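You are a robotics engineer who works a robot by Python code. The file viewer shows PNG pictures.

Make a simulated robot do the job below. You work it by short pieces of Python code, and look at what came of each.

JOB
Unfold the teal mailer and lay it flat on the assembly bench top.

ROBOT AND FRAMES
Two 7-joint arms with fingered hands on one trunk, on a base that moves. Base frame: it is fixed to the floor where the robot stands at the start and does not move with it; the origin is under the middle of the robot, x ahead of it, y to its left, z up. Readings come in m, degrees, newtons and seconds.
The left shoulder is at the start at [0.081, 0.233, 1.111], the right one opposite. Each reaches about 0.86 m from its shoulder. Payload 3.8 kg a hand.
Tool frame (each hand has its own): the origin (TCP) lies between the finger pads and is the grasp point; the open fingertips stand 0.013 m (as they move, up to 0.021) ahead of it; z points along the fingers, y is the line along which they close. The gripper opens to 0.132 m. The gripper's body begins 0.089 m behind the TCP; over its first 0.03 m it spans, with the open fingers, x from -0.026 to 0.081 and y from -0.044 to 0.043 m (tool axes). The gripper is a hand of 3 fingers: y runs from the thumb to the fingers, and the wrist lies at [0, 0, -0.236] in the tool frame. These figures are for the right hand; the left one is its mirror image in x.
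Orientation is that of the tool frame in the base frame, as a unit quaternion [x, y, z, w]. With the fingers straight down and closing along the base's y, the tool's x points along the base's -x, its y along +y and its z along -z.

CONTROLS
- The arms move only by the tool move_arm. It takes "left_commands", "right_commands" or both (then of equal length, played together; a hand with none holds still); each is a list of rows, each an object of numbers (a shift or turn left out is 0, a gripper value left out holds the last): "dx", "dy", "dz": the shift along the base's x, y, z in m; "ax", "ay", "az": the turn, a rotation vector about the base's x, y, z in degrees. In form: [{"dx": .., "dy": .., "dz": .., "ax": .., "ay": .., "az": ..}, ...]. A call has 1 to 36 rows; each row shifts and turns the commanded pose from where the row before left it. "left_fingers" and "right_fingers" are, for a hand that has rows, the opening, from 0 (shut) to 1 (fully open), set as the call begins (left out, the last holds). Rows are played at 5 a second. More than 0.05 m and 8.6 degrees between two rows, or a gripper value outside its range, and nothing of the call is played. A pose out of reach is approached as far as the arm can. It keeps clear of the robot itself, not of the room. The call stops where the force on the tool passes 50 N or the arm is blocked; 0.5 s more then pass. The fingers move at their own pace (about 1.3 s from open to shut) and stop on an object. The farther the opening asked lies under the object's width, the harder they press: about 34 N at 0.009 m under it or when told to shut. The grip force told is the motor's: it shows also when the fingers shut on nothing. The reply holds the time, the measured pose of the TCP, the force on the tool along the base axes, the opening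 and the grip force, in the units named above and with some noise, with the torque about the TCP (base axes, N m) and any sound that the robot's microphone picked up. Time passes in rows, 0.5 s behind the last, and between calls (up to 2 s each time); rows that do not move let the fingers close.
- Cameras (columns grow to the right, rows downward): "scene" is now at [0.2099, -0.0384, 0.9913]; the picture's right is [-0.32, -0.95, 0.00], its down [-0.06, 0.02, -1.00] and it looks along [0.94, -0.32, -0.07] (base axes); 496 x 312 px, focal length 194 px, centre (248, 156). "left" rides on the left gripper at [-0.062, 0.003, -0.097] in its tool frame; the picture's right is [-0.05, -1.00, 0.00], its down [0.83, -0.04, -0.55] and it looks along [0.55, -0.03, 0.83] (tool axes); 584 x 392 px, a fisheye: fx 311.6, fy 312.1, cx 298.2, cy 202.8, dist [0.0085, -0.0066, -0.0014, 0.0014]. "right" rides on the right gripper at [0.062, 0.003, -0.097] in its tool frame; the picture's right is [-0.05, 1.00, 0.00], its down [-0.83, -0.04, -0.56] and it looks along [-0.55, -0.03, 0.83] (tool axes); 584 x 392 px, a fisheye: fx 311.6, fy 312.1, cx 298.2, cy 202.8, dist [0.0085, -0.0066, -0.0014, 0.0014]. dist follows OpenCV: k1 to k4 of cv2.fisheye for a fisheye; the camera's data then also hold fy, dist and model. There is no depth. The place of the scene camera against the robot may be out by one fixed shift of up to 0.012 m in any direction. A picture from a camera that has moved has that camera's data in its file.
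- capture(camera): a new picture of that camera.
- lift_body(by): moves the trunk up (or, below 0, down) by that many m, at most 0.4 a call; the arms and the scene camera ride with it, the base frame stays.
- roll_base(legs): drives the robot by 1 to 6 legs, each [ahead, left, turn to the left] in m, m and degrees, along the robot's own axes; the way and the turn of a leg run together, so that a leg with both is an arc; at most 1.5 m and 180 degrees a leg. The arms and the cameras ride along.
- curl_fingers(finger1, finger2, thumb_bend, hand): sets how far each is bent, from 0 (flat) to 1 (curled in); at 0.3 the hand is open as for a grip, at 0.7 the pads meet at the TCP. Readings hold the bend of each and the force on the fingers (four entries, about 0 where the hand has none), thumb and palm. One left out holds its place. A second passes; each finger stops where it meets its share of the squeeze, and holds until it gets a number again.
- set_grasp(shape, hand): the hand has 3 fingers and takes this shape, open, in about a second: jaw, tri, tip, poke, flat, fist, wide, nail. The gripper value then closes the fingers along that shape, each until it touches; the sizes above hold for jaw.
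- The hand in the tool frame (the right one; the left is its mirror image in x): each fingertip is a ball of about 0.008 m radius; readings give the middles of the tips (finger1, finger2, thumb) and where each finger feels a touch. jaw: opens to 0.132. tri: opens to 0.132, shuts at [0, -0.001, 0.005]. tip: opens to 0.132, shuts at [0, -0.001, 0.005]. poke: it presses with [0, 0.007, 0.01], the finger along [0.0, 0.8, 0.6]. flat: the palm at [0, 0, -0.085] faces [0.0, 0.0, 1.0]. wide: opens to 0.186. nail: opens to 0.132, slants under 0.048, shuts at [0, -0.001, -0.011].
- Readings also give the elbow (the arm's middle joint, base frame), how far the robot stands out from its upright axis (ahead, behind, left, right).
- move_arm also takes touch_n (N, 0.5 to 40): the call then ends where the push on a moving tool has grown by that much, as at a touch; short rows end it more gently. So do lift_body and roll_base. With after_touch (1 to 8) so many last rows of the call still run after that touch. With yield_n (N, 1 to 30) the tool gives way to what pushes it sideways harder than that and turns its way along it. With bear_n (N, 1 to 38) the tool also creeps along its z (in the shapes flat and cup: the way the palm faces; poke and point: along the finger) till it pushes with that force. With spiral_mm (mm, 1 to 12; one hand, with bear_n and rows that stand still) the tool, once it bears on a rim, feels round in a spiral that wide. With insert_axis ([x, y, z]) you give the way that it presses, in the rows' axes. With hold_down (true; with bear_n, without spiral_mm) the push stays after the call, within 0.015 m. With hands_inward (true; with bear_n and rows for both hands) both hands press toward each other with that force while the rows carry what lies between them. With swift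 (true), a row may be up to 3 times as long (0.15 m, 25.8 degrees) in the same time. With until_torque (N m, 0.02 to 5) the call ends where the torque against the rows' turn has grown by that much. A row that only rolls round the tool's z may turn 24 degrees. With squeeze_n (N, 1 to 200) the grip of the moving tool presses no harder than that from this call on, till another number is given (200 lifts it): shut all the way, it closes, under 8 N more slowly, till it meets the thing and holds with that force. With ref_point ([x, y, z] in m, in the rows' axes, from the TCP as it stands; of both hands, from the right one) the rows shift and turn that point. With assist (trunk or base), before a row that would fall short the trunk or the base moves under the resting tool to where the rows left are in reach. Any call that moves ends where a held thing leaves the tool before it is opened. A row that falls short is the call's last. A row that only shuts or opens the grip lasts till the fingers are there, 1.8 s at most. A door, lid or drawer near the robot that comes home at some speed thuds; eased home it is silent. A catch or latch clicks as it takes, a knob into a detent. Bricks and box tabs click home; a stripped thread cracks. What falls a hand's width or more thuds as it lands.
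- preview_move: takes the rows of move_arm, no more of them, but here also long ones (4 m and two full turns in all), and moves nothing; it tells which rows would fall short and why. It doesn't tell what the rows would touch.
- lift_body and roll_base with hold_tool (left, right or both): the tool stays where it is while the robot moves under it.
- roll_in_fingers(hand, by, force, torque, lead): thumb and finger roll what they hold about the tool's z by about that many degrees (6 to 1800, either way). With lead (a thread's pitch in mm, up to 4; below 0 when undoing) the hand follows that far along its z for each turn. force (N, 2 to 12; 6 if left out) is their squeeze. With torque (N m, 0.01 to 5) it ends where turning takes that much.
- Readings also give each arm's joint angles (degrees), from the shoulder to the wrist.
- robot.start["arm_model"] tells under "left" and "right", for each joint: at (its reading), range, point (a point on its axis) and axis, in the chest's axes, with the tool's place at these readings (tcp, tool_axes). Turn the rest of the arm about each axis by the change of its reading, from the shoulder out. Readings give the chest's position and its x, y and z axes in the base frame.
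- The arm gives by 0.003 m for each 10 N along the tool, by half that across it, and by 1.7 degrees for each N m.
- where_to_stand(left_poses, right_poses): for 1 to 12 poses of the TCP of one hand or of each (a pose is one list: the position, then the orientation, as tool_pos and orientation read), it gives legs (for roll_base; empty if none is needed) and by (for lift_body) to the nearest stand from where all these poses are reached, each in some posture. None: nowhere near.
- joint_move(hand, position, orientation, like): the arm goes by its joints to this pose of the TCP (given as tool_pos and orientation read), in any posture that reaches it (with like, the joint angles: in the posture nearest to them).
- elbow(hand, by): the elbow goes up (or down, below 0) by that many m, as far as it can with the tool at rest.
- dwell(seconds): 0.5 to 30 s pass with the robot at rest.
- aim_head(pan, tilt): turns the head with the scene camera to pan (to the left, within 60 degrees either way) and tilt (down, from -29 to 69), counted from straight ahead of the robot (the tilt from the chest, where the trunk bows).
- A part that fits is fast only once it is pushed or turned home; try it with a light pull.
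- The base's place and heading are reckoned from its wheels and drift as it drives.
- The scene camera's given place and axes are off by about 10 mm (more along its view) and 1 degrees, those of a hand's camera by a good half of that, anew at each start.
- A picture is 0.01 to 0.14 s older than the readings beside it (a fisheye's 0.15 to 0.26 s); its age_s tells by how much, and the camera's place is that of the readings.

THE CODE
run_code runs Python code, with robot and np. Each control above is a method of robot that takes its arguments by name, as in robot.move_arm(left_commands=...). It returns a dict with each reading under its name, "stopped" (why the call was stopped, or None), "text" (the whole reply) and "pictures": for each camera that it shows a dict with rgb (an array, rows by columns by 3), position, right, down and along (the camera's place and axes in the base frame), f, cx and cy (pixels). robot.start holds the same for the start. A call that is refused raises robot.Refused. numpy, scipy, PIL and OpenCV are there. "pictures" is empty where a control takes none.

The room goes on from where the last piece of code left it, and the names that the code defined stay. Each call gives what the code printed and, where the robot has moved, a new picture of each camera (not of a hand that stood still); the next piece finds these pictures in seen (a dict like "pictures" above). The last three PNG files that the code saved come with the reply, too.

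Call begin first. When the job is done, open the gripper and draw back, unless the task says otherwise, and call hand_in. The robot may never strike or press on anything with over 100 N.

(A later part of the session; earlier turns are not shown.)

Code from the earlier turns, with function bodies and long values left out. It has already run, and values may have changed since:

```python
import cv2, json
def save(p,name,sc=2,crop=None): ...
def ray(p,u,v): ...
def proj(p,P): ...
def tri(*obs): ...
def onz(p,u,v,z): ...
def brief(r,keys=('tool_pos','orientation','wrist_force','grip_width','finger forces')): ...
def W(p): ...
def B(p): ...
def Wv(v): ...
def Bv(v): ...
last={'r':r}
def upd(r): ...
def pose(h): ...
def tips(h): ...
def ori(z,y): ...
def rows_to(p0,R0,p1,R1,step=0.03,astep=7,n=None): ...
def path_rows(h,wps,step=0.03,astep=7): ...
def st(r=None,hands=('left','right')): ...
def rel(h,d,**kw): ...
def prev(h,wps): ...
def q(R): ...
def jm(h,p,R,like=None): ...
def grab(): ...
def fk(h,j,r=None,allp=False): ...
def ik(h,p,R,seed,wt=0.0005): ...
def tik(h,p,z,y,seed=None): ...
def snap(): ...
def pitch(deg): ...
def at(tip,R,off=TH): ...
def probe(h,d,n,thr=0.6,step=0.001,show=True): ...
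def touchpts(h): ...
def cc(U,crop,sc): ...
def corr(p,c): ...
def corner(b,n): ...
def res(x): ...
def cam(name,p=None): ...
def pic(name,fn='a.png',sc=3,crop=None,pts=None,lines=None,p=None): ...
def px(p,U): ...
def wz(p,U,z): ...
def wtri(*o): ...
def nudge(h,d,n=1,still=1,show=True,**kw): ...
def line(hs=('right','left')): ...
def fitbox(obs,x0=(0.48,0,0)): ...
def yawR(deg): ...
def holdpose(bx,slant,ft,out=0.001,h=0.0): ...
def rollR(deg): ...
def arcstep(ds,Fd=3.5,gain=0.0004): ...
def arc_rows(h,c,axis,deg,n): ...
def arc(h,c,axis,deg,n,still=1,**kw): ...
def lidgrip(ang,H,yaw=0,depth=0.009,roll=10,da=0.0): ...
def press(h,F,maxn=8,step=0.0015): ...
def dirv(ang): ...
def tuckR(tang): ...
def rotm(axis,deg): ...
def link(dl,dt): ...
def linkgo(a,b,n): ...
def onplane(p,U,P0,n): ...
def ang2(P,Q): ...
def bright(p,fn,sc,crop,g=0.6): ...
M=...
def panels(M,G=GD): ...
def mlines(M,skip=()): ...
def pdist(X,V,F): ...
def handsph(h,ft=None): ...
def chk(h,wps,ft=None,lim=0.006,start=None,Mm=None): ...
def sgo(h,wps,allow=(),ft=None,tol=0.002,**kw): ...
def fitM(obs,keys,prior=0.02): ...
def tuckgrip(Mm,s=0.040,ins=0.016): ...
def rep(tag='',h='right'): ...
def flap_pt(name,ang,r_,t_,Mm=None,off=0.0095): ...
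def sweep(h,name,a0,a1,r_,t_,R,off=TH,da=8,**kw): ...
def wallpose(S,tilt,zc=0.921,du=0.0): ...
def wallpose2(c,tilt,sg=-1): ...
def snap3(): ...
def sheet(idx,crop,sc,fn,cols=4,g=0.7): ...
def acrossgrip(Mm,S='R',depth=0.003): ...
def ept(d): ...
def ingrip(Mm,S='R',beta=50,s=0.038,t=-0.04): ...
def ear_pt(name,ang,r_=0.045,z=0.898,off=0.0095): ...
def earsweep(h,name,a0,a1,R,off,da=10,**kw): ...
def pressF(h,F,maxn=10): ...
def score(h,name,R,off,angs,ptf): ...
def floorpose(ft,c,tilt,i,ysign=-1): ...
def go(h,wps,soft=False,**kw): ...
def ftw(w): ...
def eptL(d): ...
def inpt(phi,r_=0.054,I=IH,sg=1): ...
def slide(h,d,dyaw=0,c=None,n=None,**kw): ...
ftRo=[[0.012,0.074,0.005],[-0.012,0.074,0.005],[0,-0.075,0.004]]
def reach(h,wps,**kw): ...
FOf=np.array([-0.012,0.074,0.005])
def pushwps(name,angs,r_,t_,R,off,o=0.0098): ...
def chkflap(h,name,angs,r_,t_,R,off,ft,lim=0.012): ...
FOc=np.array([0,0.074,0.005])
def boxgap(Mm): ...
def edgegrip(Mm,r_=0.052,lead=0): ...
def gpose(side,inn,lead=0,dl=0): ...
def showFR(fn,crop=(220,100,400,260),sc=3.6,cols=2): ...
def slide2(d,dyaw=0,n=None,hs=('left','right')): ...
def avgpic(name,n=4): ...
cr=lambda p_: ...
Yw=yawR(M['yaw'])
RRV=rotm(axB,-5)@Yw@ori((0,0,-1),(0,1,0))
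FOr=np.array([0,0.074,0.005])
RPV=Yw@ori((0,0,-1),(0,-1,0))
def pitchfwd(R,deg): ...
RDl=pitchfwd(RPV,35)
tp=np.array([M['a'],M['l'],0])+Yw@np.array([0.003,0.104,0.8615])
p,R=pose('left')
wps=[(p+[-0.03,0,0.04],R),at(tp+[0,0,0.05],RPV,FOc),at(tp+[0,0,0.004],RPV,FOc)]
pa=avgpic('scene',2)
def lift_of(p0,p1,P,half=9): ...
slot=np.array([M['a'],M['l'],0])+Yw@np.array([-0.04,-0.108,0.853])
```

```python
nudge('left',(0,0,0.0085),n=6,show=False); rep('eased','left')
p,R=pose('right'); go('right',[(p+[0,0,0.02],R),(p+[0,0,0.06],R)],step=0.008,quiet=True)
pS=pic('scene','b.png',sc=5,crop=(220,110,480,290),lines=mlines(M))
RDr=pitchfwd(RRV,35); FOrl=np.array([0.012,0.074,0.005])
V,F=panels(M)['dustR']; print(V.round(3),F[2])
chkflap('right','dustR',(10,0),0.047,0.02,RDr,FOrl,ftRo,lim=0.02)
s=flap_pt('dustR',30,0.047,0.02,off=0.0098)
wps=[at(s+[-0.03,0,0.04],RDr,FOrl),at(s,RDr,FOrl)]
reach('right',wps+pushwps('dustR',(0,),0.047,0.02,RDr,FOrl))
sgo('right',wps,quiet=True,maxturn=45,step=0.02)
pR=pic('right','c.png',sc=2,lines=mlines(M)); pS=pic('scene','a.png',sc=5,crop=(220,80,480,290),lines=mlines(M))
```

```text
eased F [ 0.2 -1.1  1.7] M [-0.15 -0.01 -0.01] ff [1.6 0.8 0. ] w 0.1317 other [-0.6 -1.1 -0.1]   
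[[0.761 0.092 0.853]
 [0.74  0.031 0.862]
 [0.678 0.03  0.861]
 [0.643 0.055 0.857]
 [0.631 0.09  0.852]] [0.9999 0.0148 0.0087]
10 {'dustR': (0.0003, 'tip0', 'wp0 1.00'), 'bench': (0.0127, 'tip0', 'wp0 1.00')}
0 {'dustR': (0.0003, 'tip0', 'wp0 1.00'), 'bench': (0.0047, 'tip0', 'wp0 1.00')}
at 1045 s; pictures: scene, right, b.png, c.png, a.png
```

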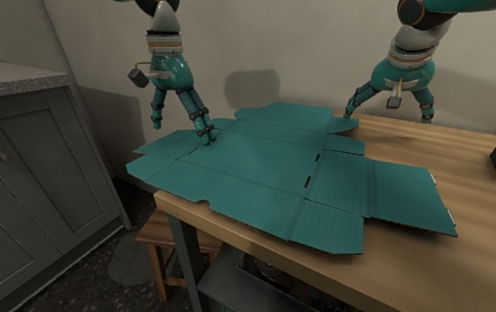

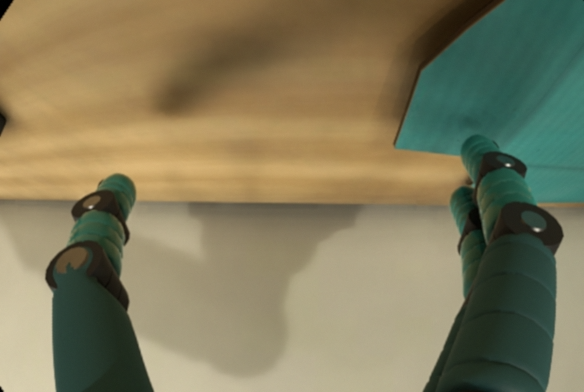

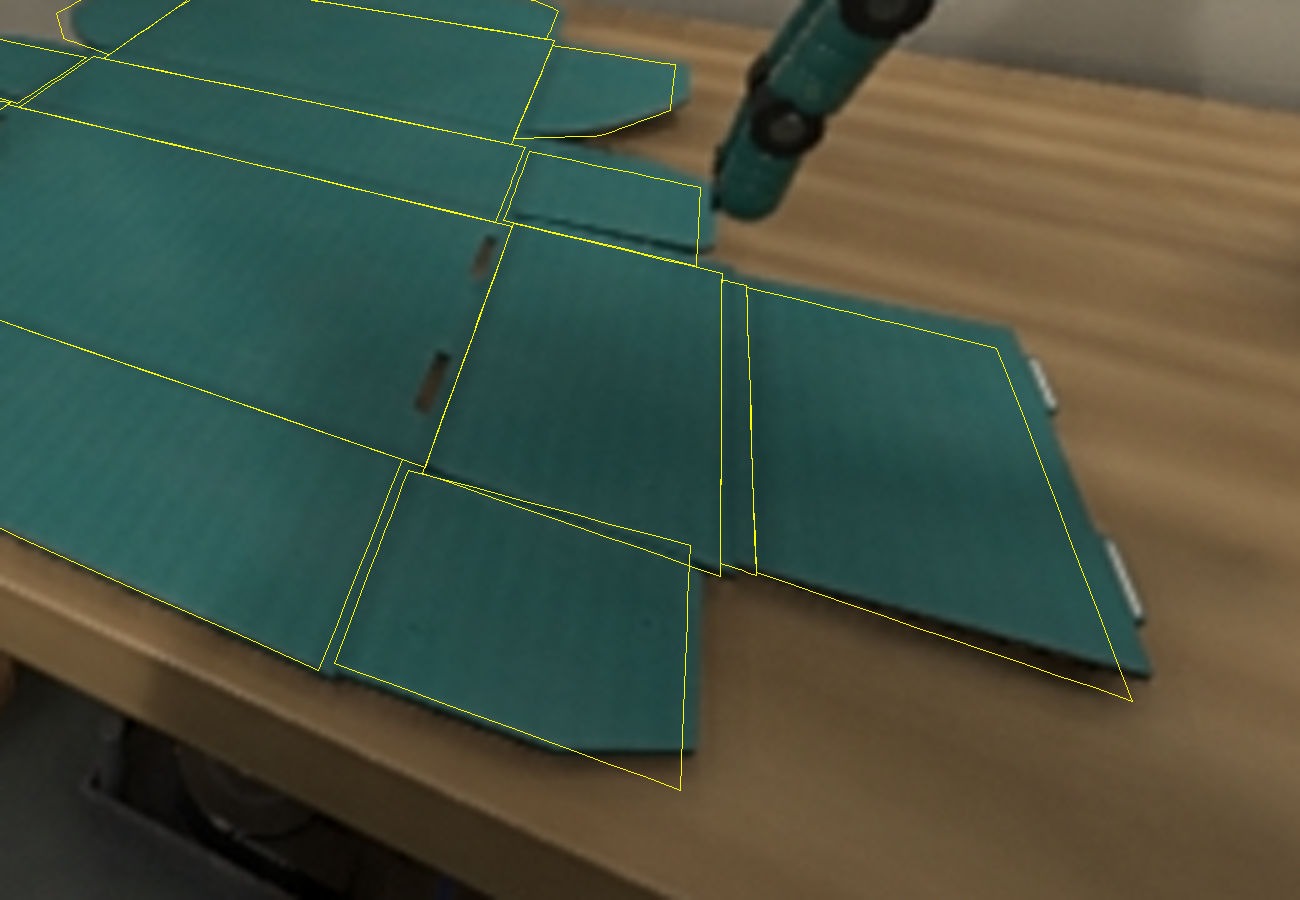

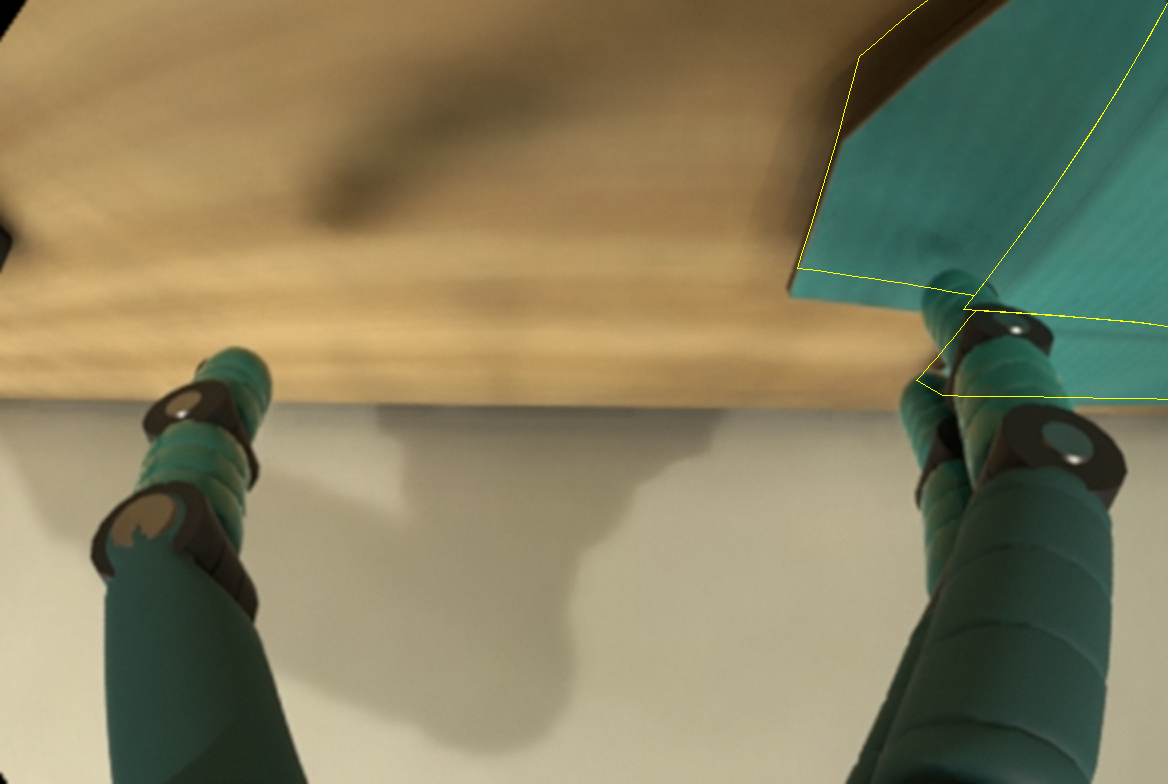

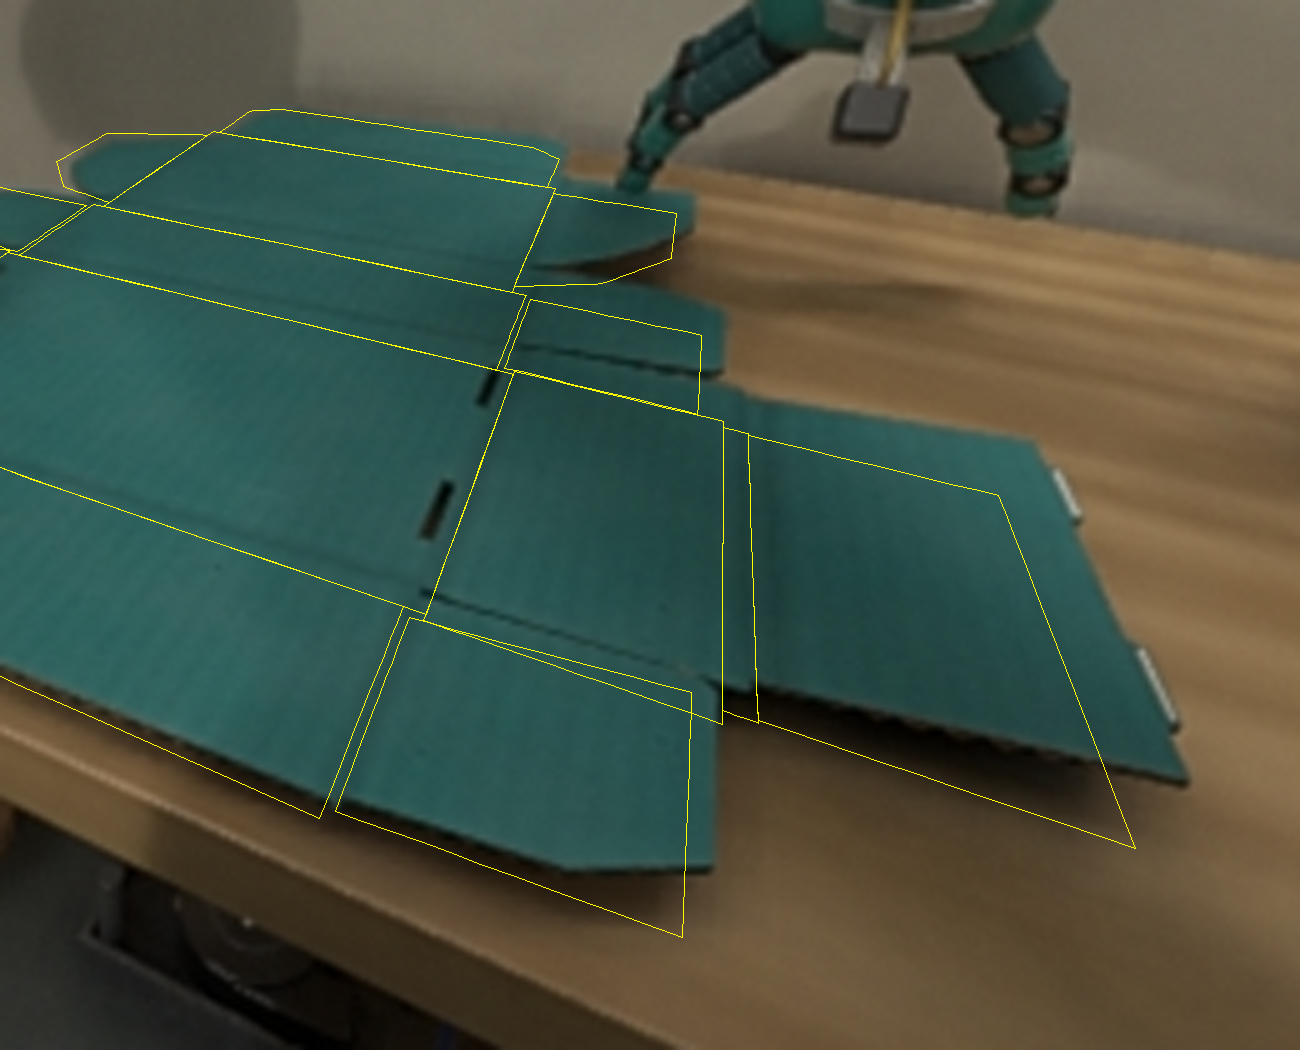

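```python
print(lift_of(pa,cam('scene'),slot)); rep('l','left')
go('right',[at(flap_pt('dustR',0,0.049,0.02,off=0.0098)+[0,0,dz],RDr,FOrl) for dz in (0.02,0.01,0.002)],step=0.004,quiet=True); rep('r')
for i in range(7):
    h,dd=lift_of(pa,cam('scene'),slot); f=Wv(last['r']['left_wrist_force'])[2]
    print('lift mm',h,dd,'Fz',round(f,1),'right ff',last['r']['right_finger forces'][:2],tips('right')[0].round(4))
    if h>=8.5 or f>15: break
    nudge('left',(0,0,-0.0012),still=2,show=False)
upd(robot.dwell(seconds=3)); print(lift_of(pa,cam('scene'),slot)); rep('l','left'); rep('r')
pS=pic('scene','b.png',sc=5,crop=(220,80,480,290),lines=mlines(M))
nudge('left',(0,0,0.012),n=6,show=False); rep('eased','left')
p,R=pose('right'); go('right',[(p+[0,0,0.03],R)],step=0.008,quiet=True)
M['dustR']=0
pS=pic('scene','a.png',sc=5,crop=(220,80,480,290),lines=mlines(M))
```

```text
(11.6, array([-3.2, -7. ]))
l F [0.3 0.2 2.4] M [-0.25 -0.    0.02] ff [1.5 1.7 0.1] w 0.1319 other [ 0.1 -0.1  0.1]   
r F [ 0.4 -0.3  1. ] M [0.05 0.02 0.  ] ff [0. 0. 0.] w 0.1306 other [ 0.2 -0.2  3.3]   
lift mm 7.9 [-3.2 -5. ] Fz 3.3 right ff [0.0, 0.0] [0.7214 0.0437 0.8679]
lift mm 7.3 [-3.2 -4.7] Fz 5.1 right ff [0.1, 0.0] [0.7206 0.043  0.8679]
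lift mm 7.3 [-3.3 -4.7] Fz 5.6 right ff [0.3, 0.0] [0.7205 0.0429 0.8679]
lift mm 8.2 [-3.2 -5.2] Fz 6.9 right ff [0.4, 0.0] [0.7204 0.0429 0.868 ]
lift mm 8.2 [-3.3 -5.2] Fz 8.5 right ff [0.5, 0.1] [0.7205 0.0422 0.867 ]
lift mm 10.4 [-3.2 -6.3] Fz 10.9 right ff [0.6, 0.1] [0.7198 0.0427 0.8681]
(10.3, array([-3.3, -6.3]))
l F [-0.4  2.6 10.1] M [-0.74  0.09 -0.1 ] ff [7.8 2.7 0.1] w 0.1318 other [-0.2 -1.5  0.7]   
r F [-0.2 -1.5  0.7] M [ 0.05 -0.01  0.01] ff [0.7 0.1 0.1] w 0.1306 other [-0.4  2.6 10.1]   
eased F [-1.2 -0.5 -0.2] M [ 0.05 -0.02 -0.01] ff [0. 0. 0.] w 0.1317 other [-0.1  0.4 -0.6]
at 1057 s; pictures: scene, right, left, b.png, a.png
```

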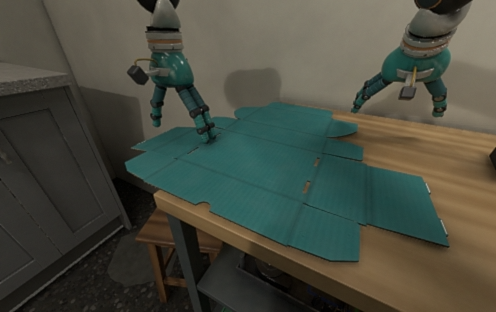

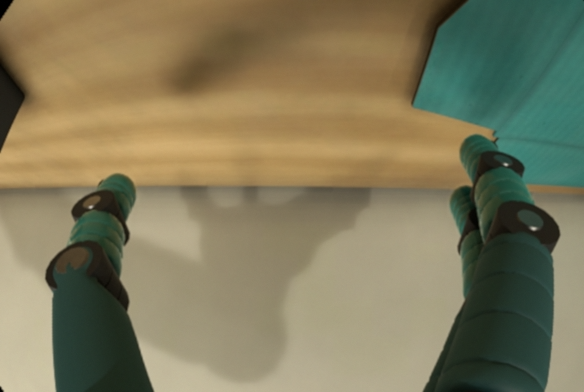

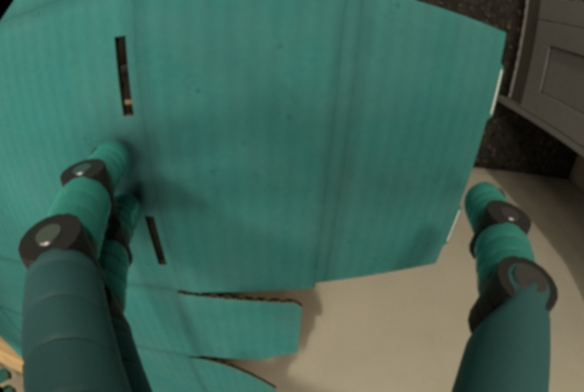

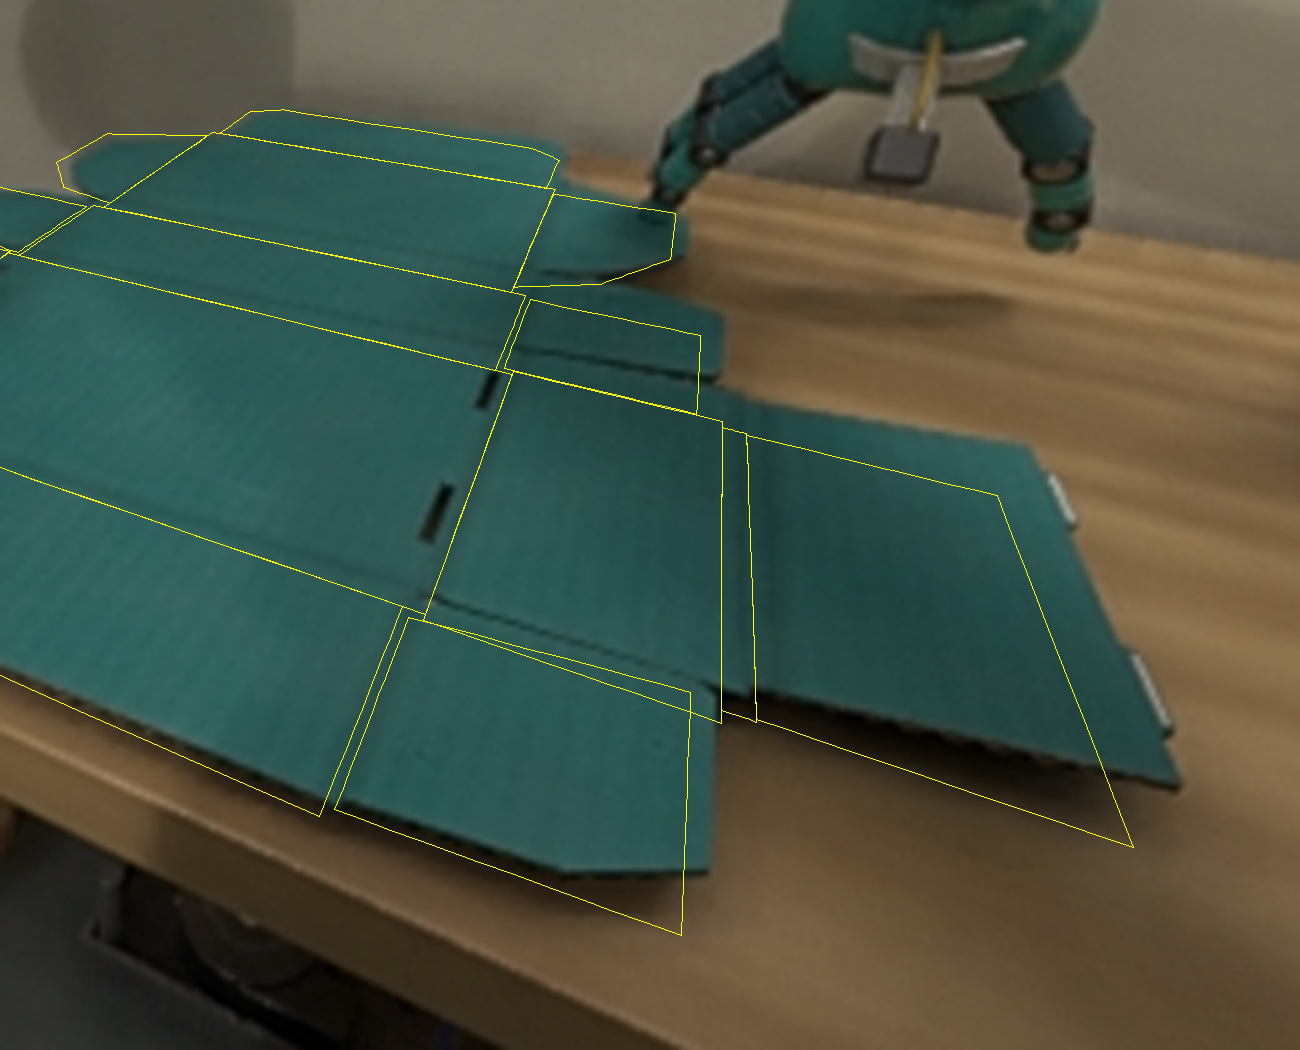

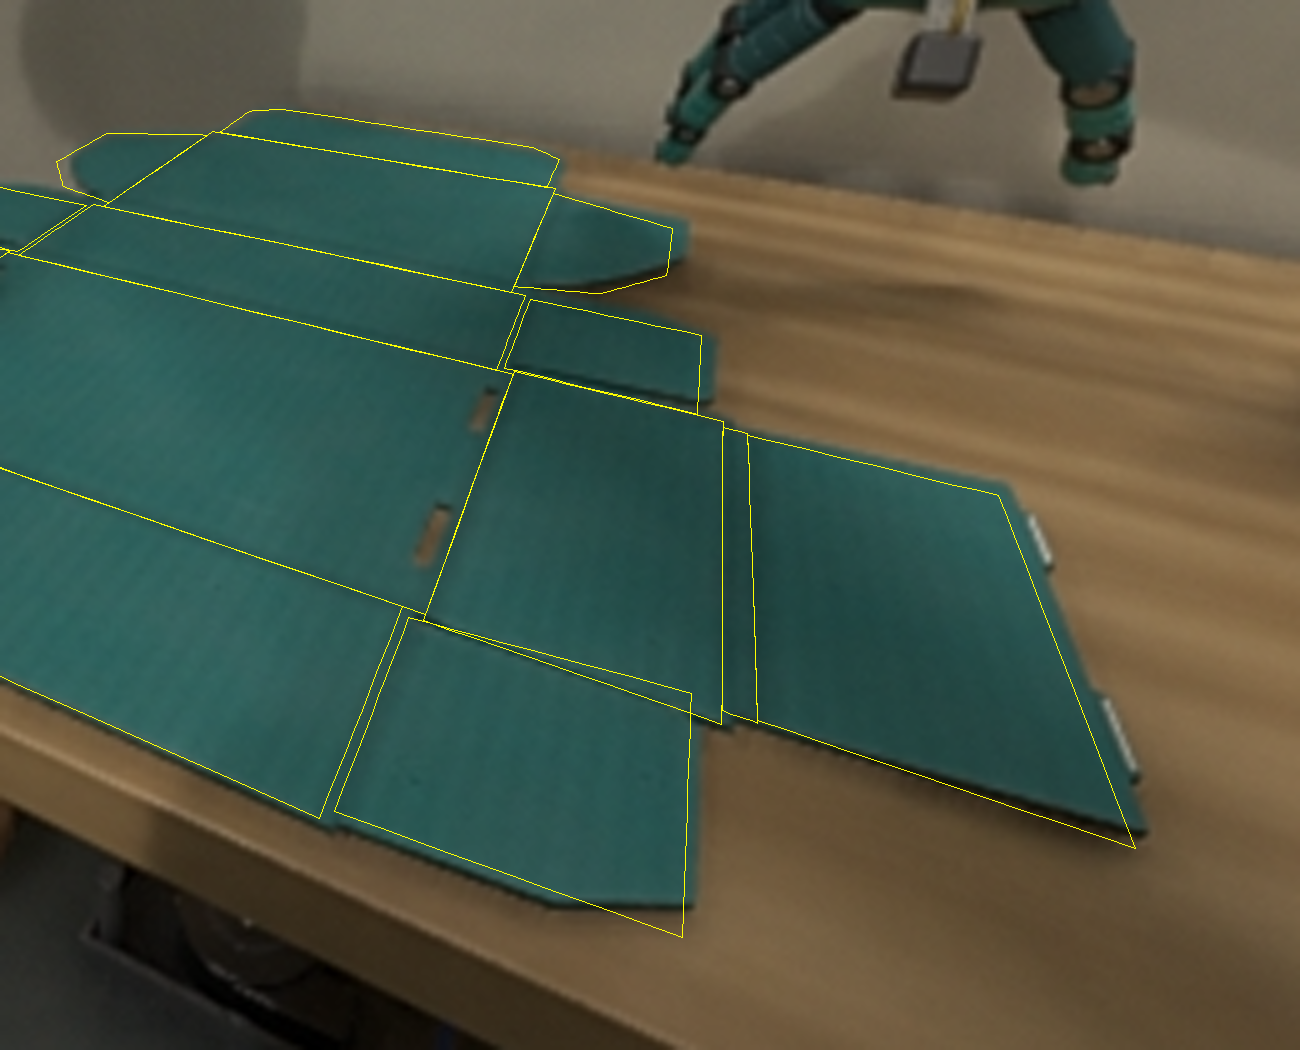

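```python
M.update(sideR=0,inR=3,dustR=4,eFR=5,eBR=2,sideL=-5)
cH=np.array([M['a']+0.012,M['l']-0.014,0.866]); p,R=pose('left')
wl=[(p+[0,0,0.04],R),(cH+[0,0,0.045],RPV),(cH+[0,0,0.005],RPV)]
tp=flap_pt('inR',0,0.04,0.012,off=0.0098); p,R=pose('right')
wr=[(p+[-0.03,0,0.03],R),at(tp+[0,0,0.05],RRV,FOr),at(tp+[0,0,0.008],RRV,FOr)]
reach('left',wl); reach('right',wr)
sgo('left',wl,quiet=True,step=0.02,allow=('base',)); probe('left',(0,0,-1),12,thr=0.8,step=0.001,show=False); pressF('left',5)
sgo('right',wr,quiet=True,step=0.02,maxturn=45,allow=('inR',)); probe('right',(0,0,-1),14,thr=1.0,step=0.001,show=False); pressF('right',4)
M['inR']=0
slide2((-0.003,-0.10)); pressF('left',5); pressF('right',4)
upd(robot.aim_head(pan=5,tilt=35))
pS=pic('scene','a.png',sc=3,lines=mlines(M)); pR=pic('right','b.png',sc=2,lines=mlines(M))
```

```text
near {'base': (0.0052, 'tip0', 'wp2 1.00')}
left press 5.3 [[0.4806, 0.1023, 0.8529], [0.5033, 0.1032, 0.8526], [0.4905, 0.2519, 0.8536]]
right press 4.9 [[0.4805, -0.0444, 0.8542], [0.5049, -0.0445, 0.8552], None]
slide2 R F [-0.1  0.7  4.5] M [ 0.43 -0.03  0.  ] ff [0.1 5.2 0. ] w 0.1313 other [0.  4.3 7.3]   
slide2 L F [0.  4.3 7.3] M [-0.14  0.02 -0.02] ff [1.8 2.9 2.5] w 0.1313 other [-0.1  0.7  4.5]   
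left press 7.2 [[0.4782, 0.0039, 0.8537], [0.5015, 0.0048, 0.8533], [0.488, 0.1533, 0.8526]]
right press 4.4 [None, [0.5071, -0.136, 0.8528], None]
at 1092 s; pictures: scene, right, left, a.png, b.png
```

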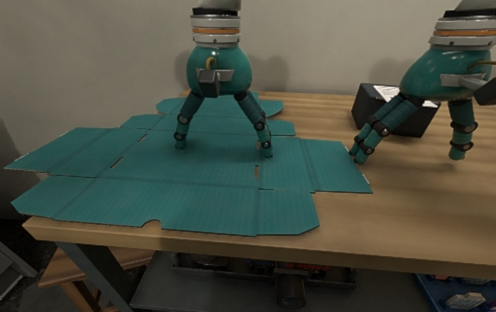

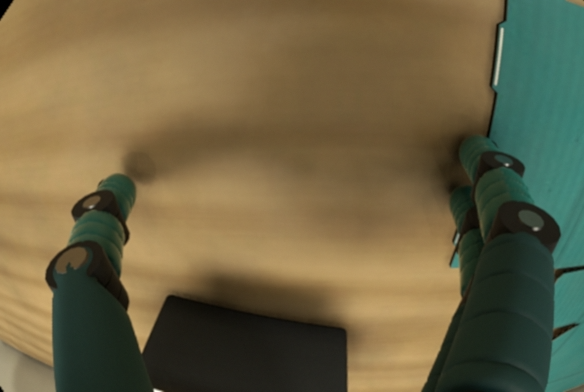

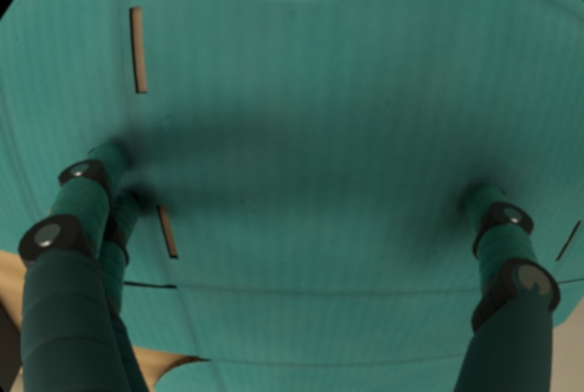

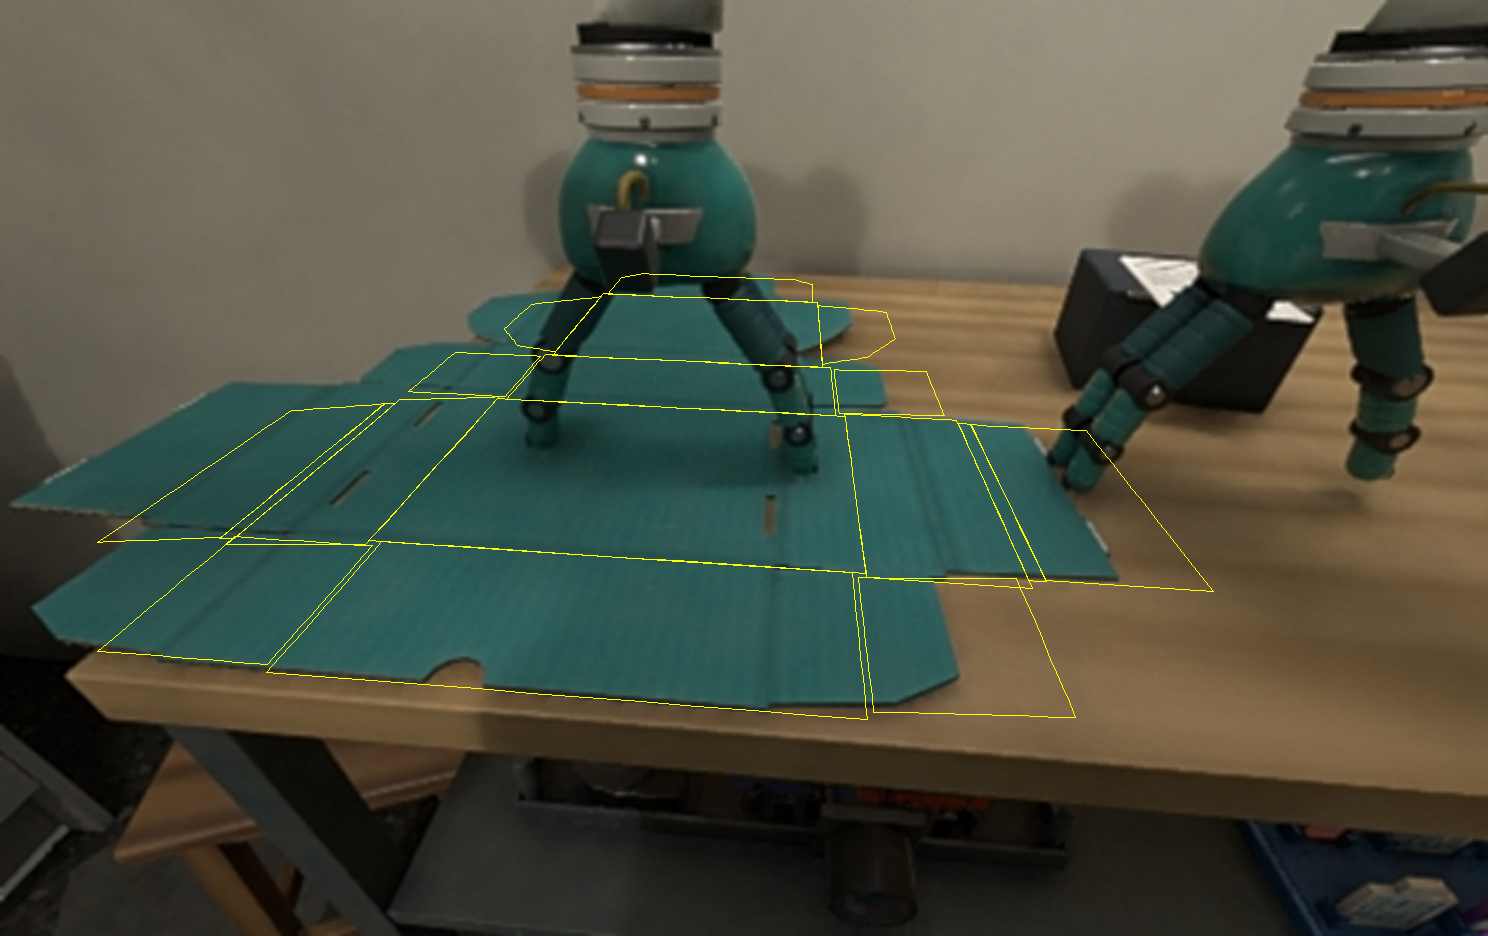

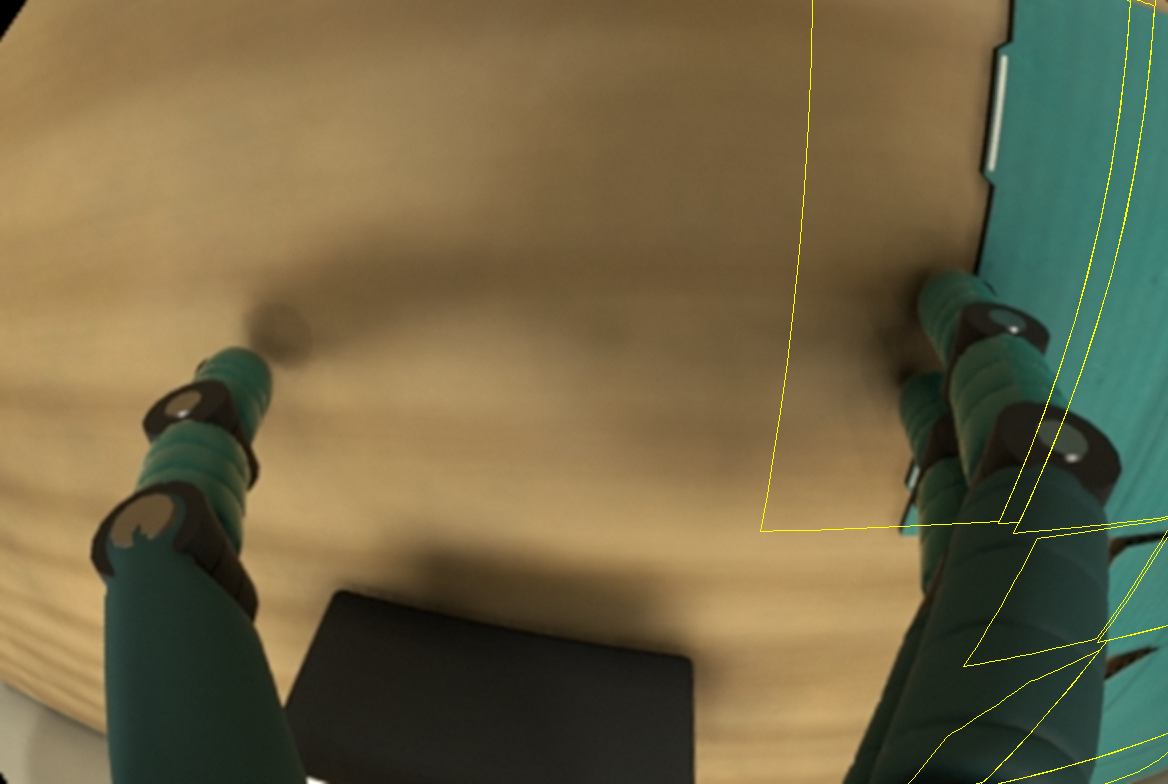

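```python
p,R=pose('right'); go('right',[(p+[0,-0.003,0.02],R),((0.50,-0.22,0.985),Yw@ori((0,0,-1),(0,1,0)))],quiet=True,step=0.015)
M['l']=0.132
fitM([(pS,'base',0,(785,566)),(pS,'inR',1,(1117,577)),(pS,'inR',2,(1028,428)),(pS,'inL',2,(12,505)),(pS,'inL',1,(232,382))],['a','l','yaw','sideL'])
p,R=pose('left'); cH=np.array([M['a']+0.02,M['l']+0.025,0.866])
go('left',[(p+[0,0,0.018],R),(cH+[0,0,0.018],RPV),(cH+[0,0,0.004],RPV)],quiet=True,step=0.008)
probe('left',(0,0,-1),12,thr=0.8,step=0.001,show=False); pressF('left',11)
slide('left',(0,-0.03)); 
pS=pic('scene','a.png',sc=3,lines=mlines(M)); pR=pic('right','b.png',sc=2,lines=mlines(M))
```

```text
{'a': 0.4793, 'l': 0.1296, 'yaw': 0.7646, 'sideL': 1.7754} res [-0.7 -1.2  1.5  1.  -1.2 -1.  -0.1 -0.   0.1  0.1]
left press 11.2 [[0.4881, 0.0795, 0.8525], [0.5111, 0.0797, 0.8532], [0.4969, 0.2287, 0.8533]]
slide F [-0.1  4.7 11.3] M [-0.2  -0.01 -0.01] ff [4.9 2.6 4.1] w 0.1304 other [-0.4  0.7  0. ]
at 1108 s; pictures: scene, right, left, a.png, b.png
```

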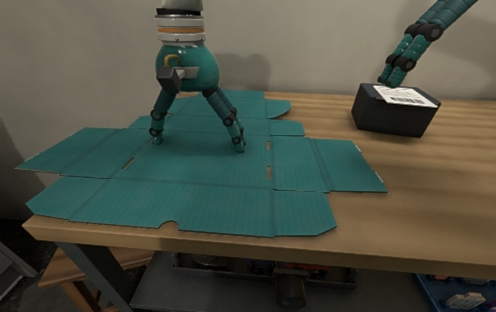

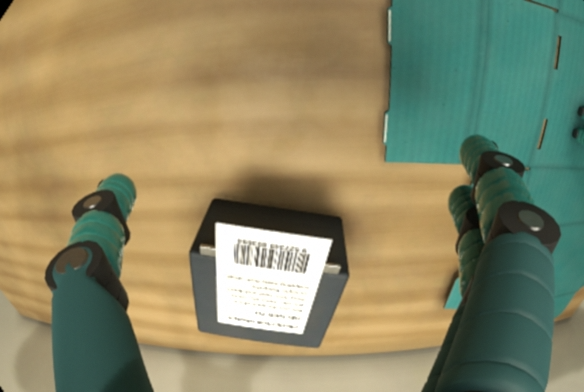

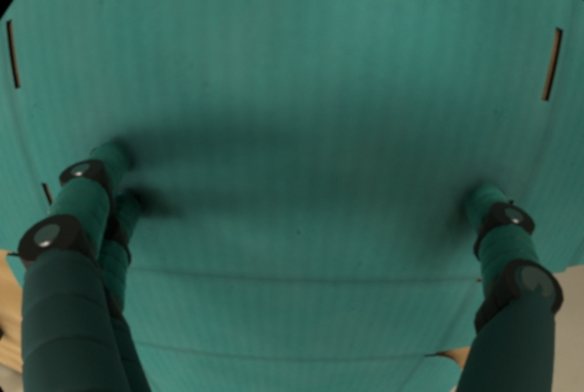

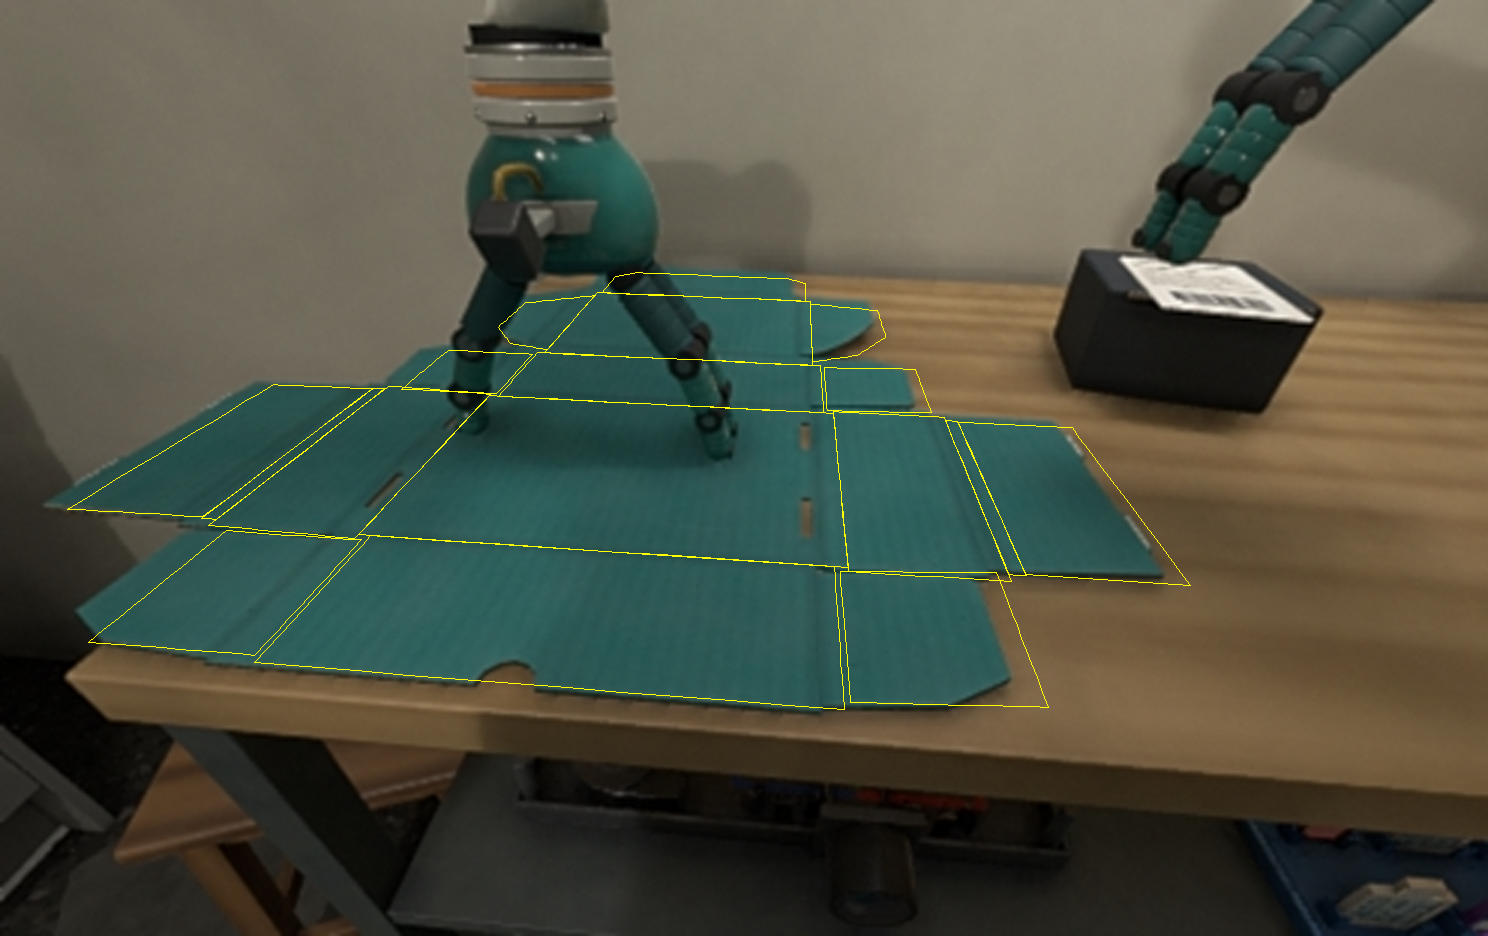

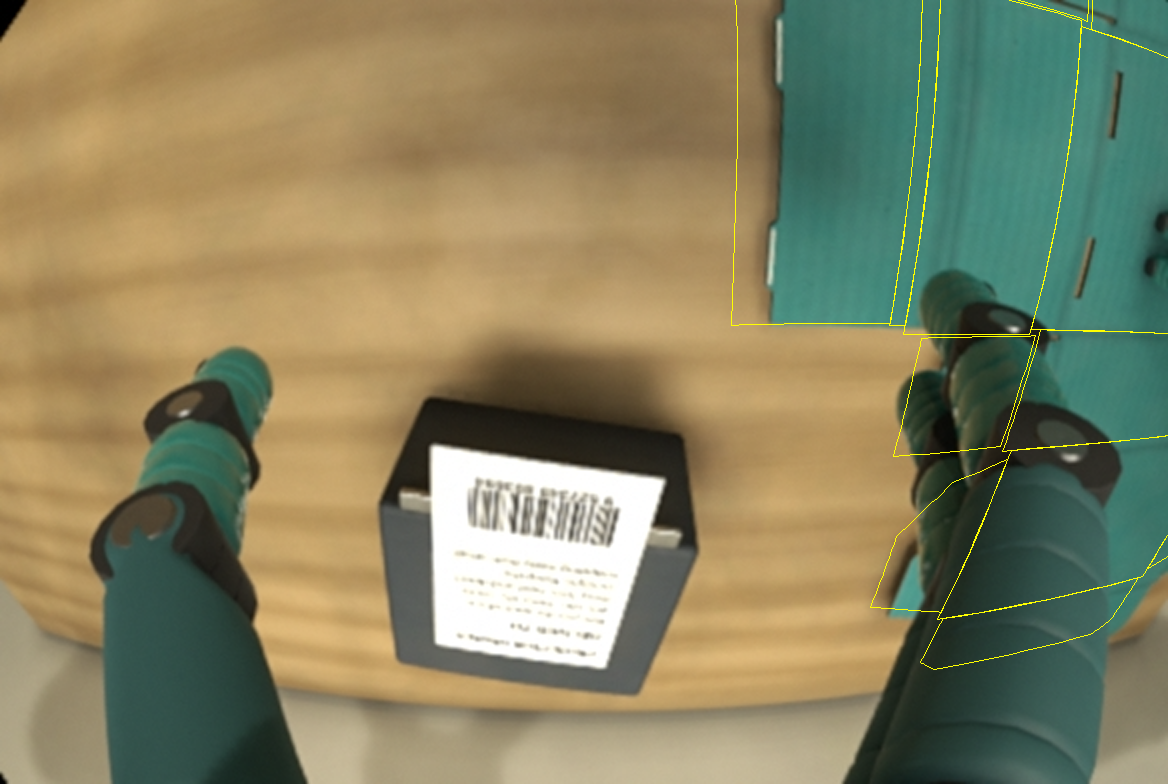

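```python
print('box',wz(pR,(681,437),0.85),wz(pR,(430,399),0.85),'strip corner',wz(pR,(771,323),0.855))
fitM([(pS,'inR',1,(1163,576)),(pS,'inR',2,(1060,424)),(pS,'inL',2,(47,505)),(pS,'inL',1,(256,382)),(pR,'inR',2,(771,323))],['a','l','yaw'])
pressF('left',11)
slide('left',(-0.002,-0.09),n=18)
pS=pic('scene','a.png',sc=3,lines=mlines(M)); pR=pic('right','b.png',sc=2,lines=mlines(M))
```

```text
box [ 0.6096 -0.1876  0.85  ] [ 0.5853 -0.3017  0.85  ] strip corner [ 0.5494 -0.1525  0.855 ]
{'a': 0.4802, 'l': 0.1142, 'yaw': 0.4758} res [-2.1  2.4 -3.4  1.  -0.9 -0.2  0.1  0.1 -3.3  0.4]
left press 12.9 [[0.488, 0.0503, 0.8536], [0.5119, 0.052, 0.8534], [0.4979, 0.2002, 0.8529]]
slide F [ 0.5  3.5 10.4] M [-0.17  0.05  0.06] ff [4.2 2.6 3.8] w 0.1307 other [-0.  -0.3  0.6]
at 1113 s; pictures: scene, left, a.png, b.png
```

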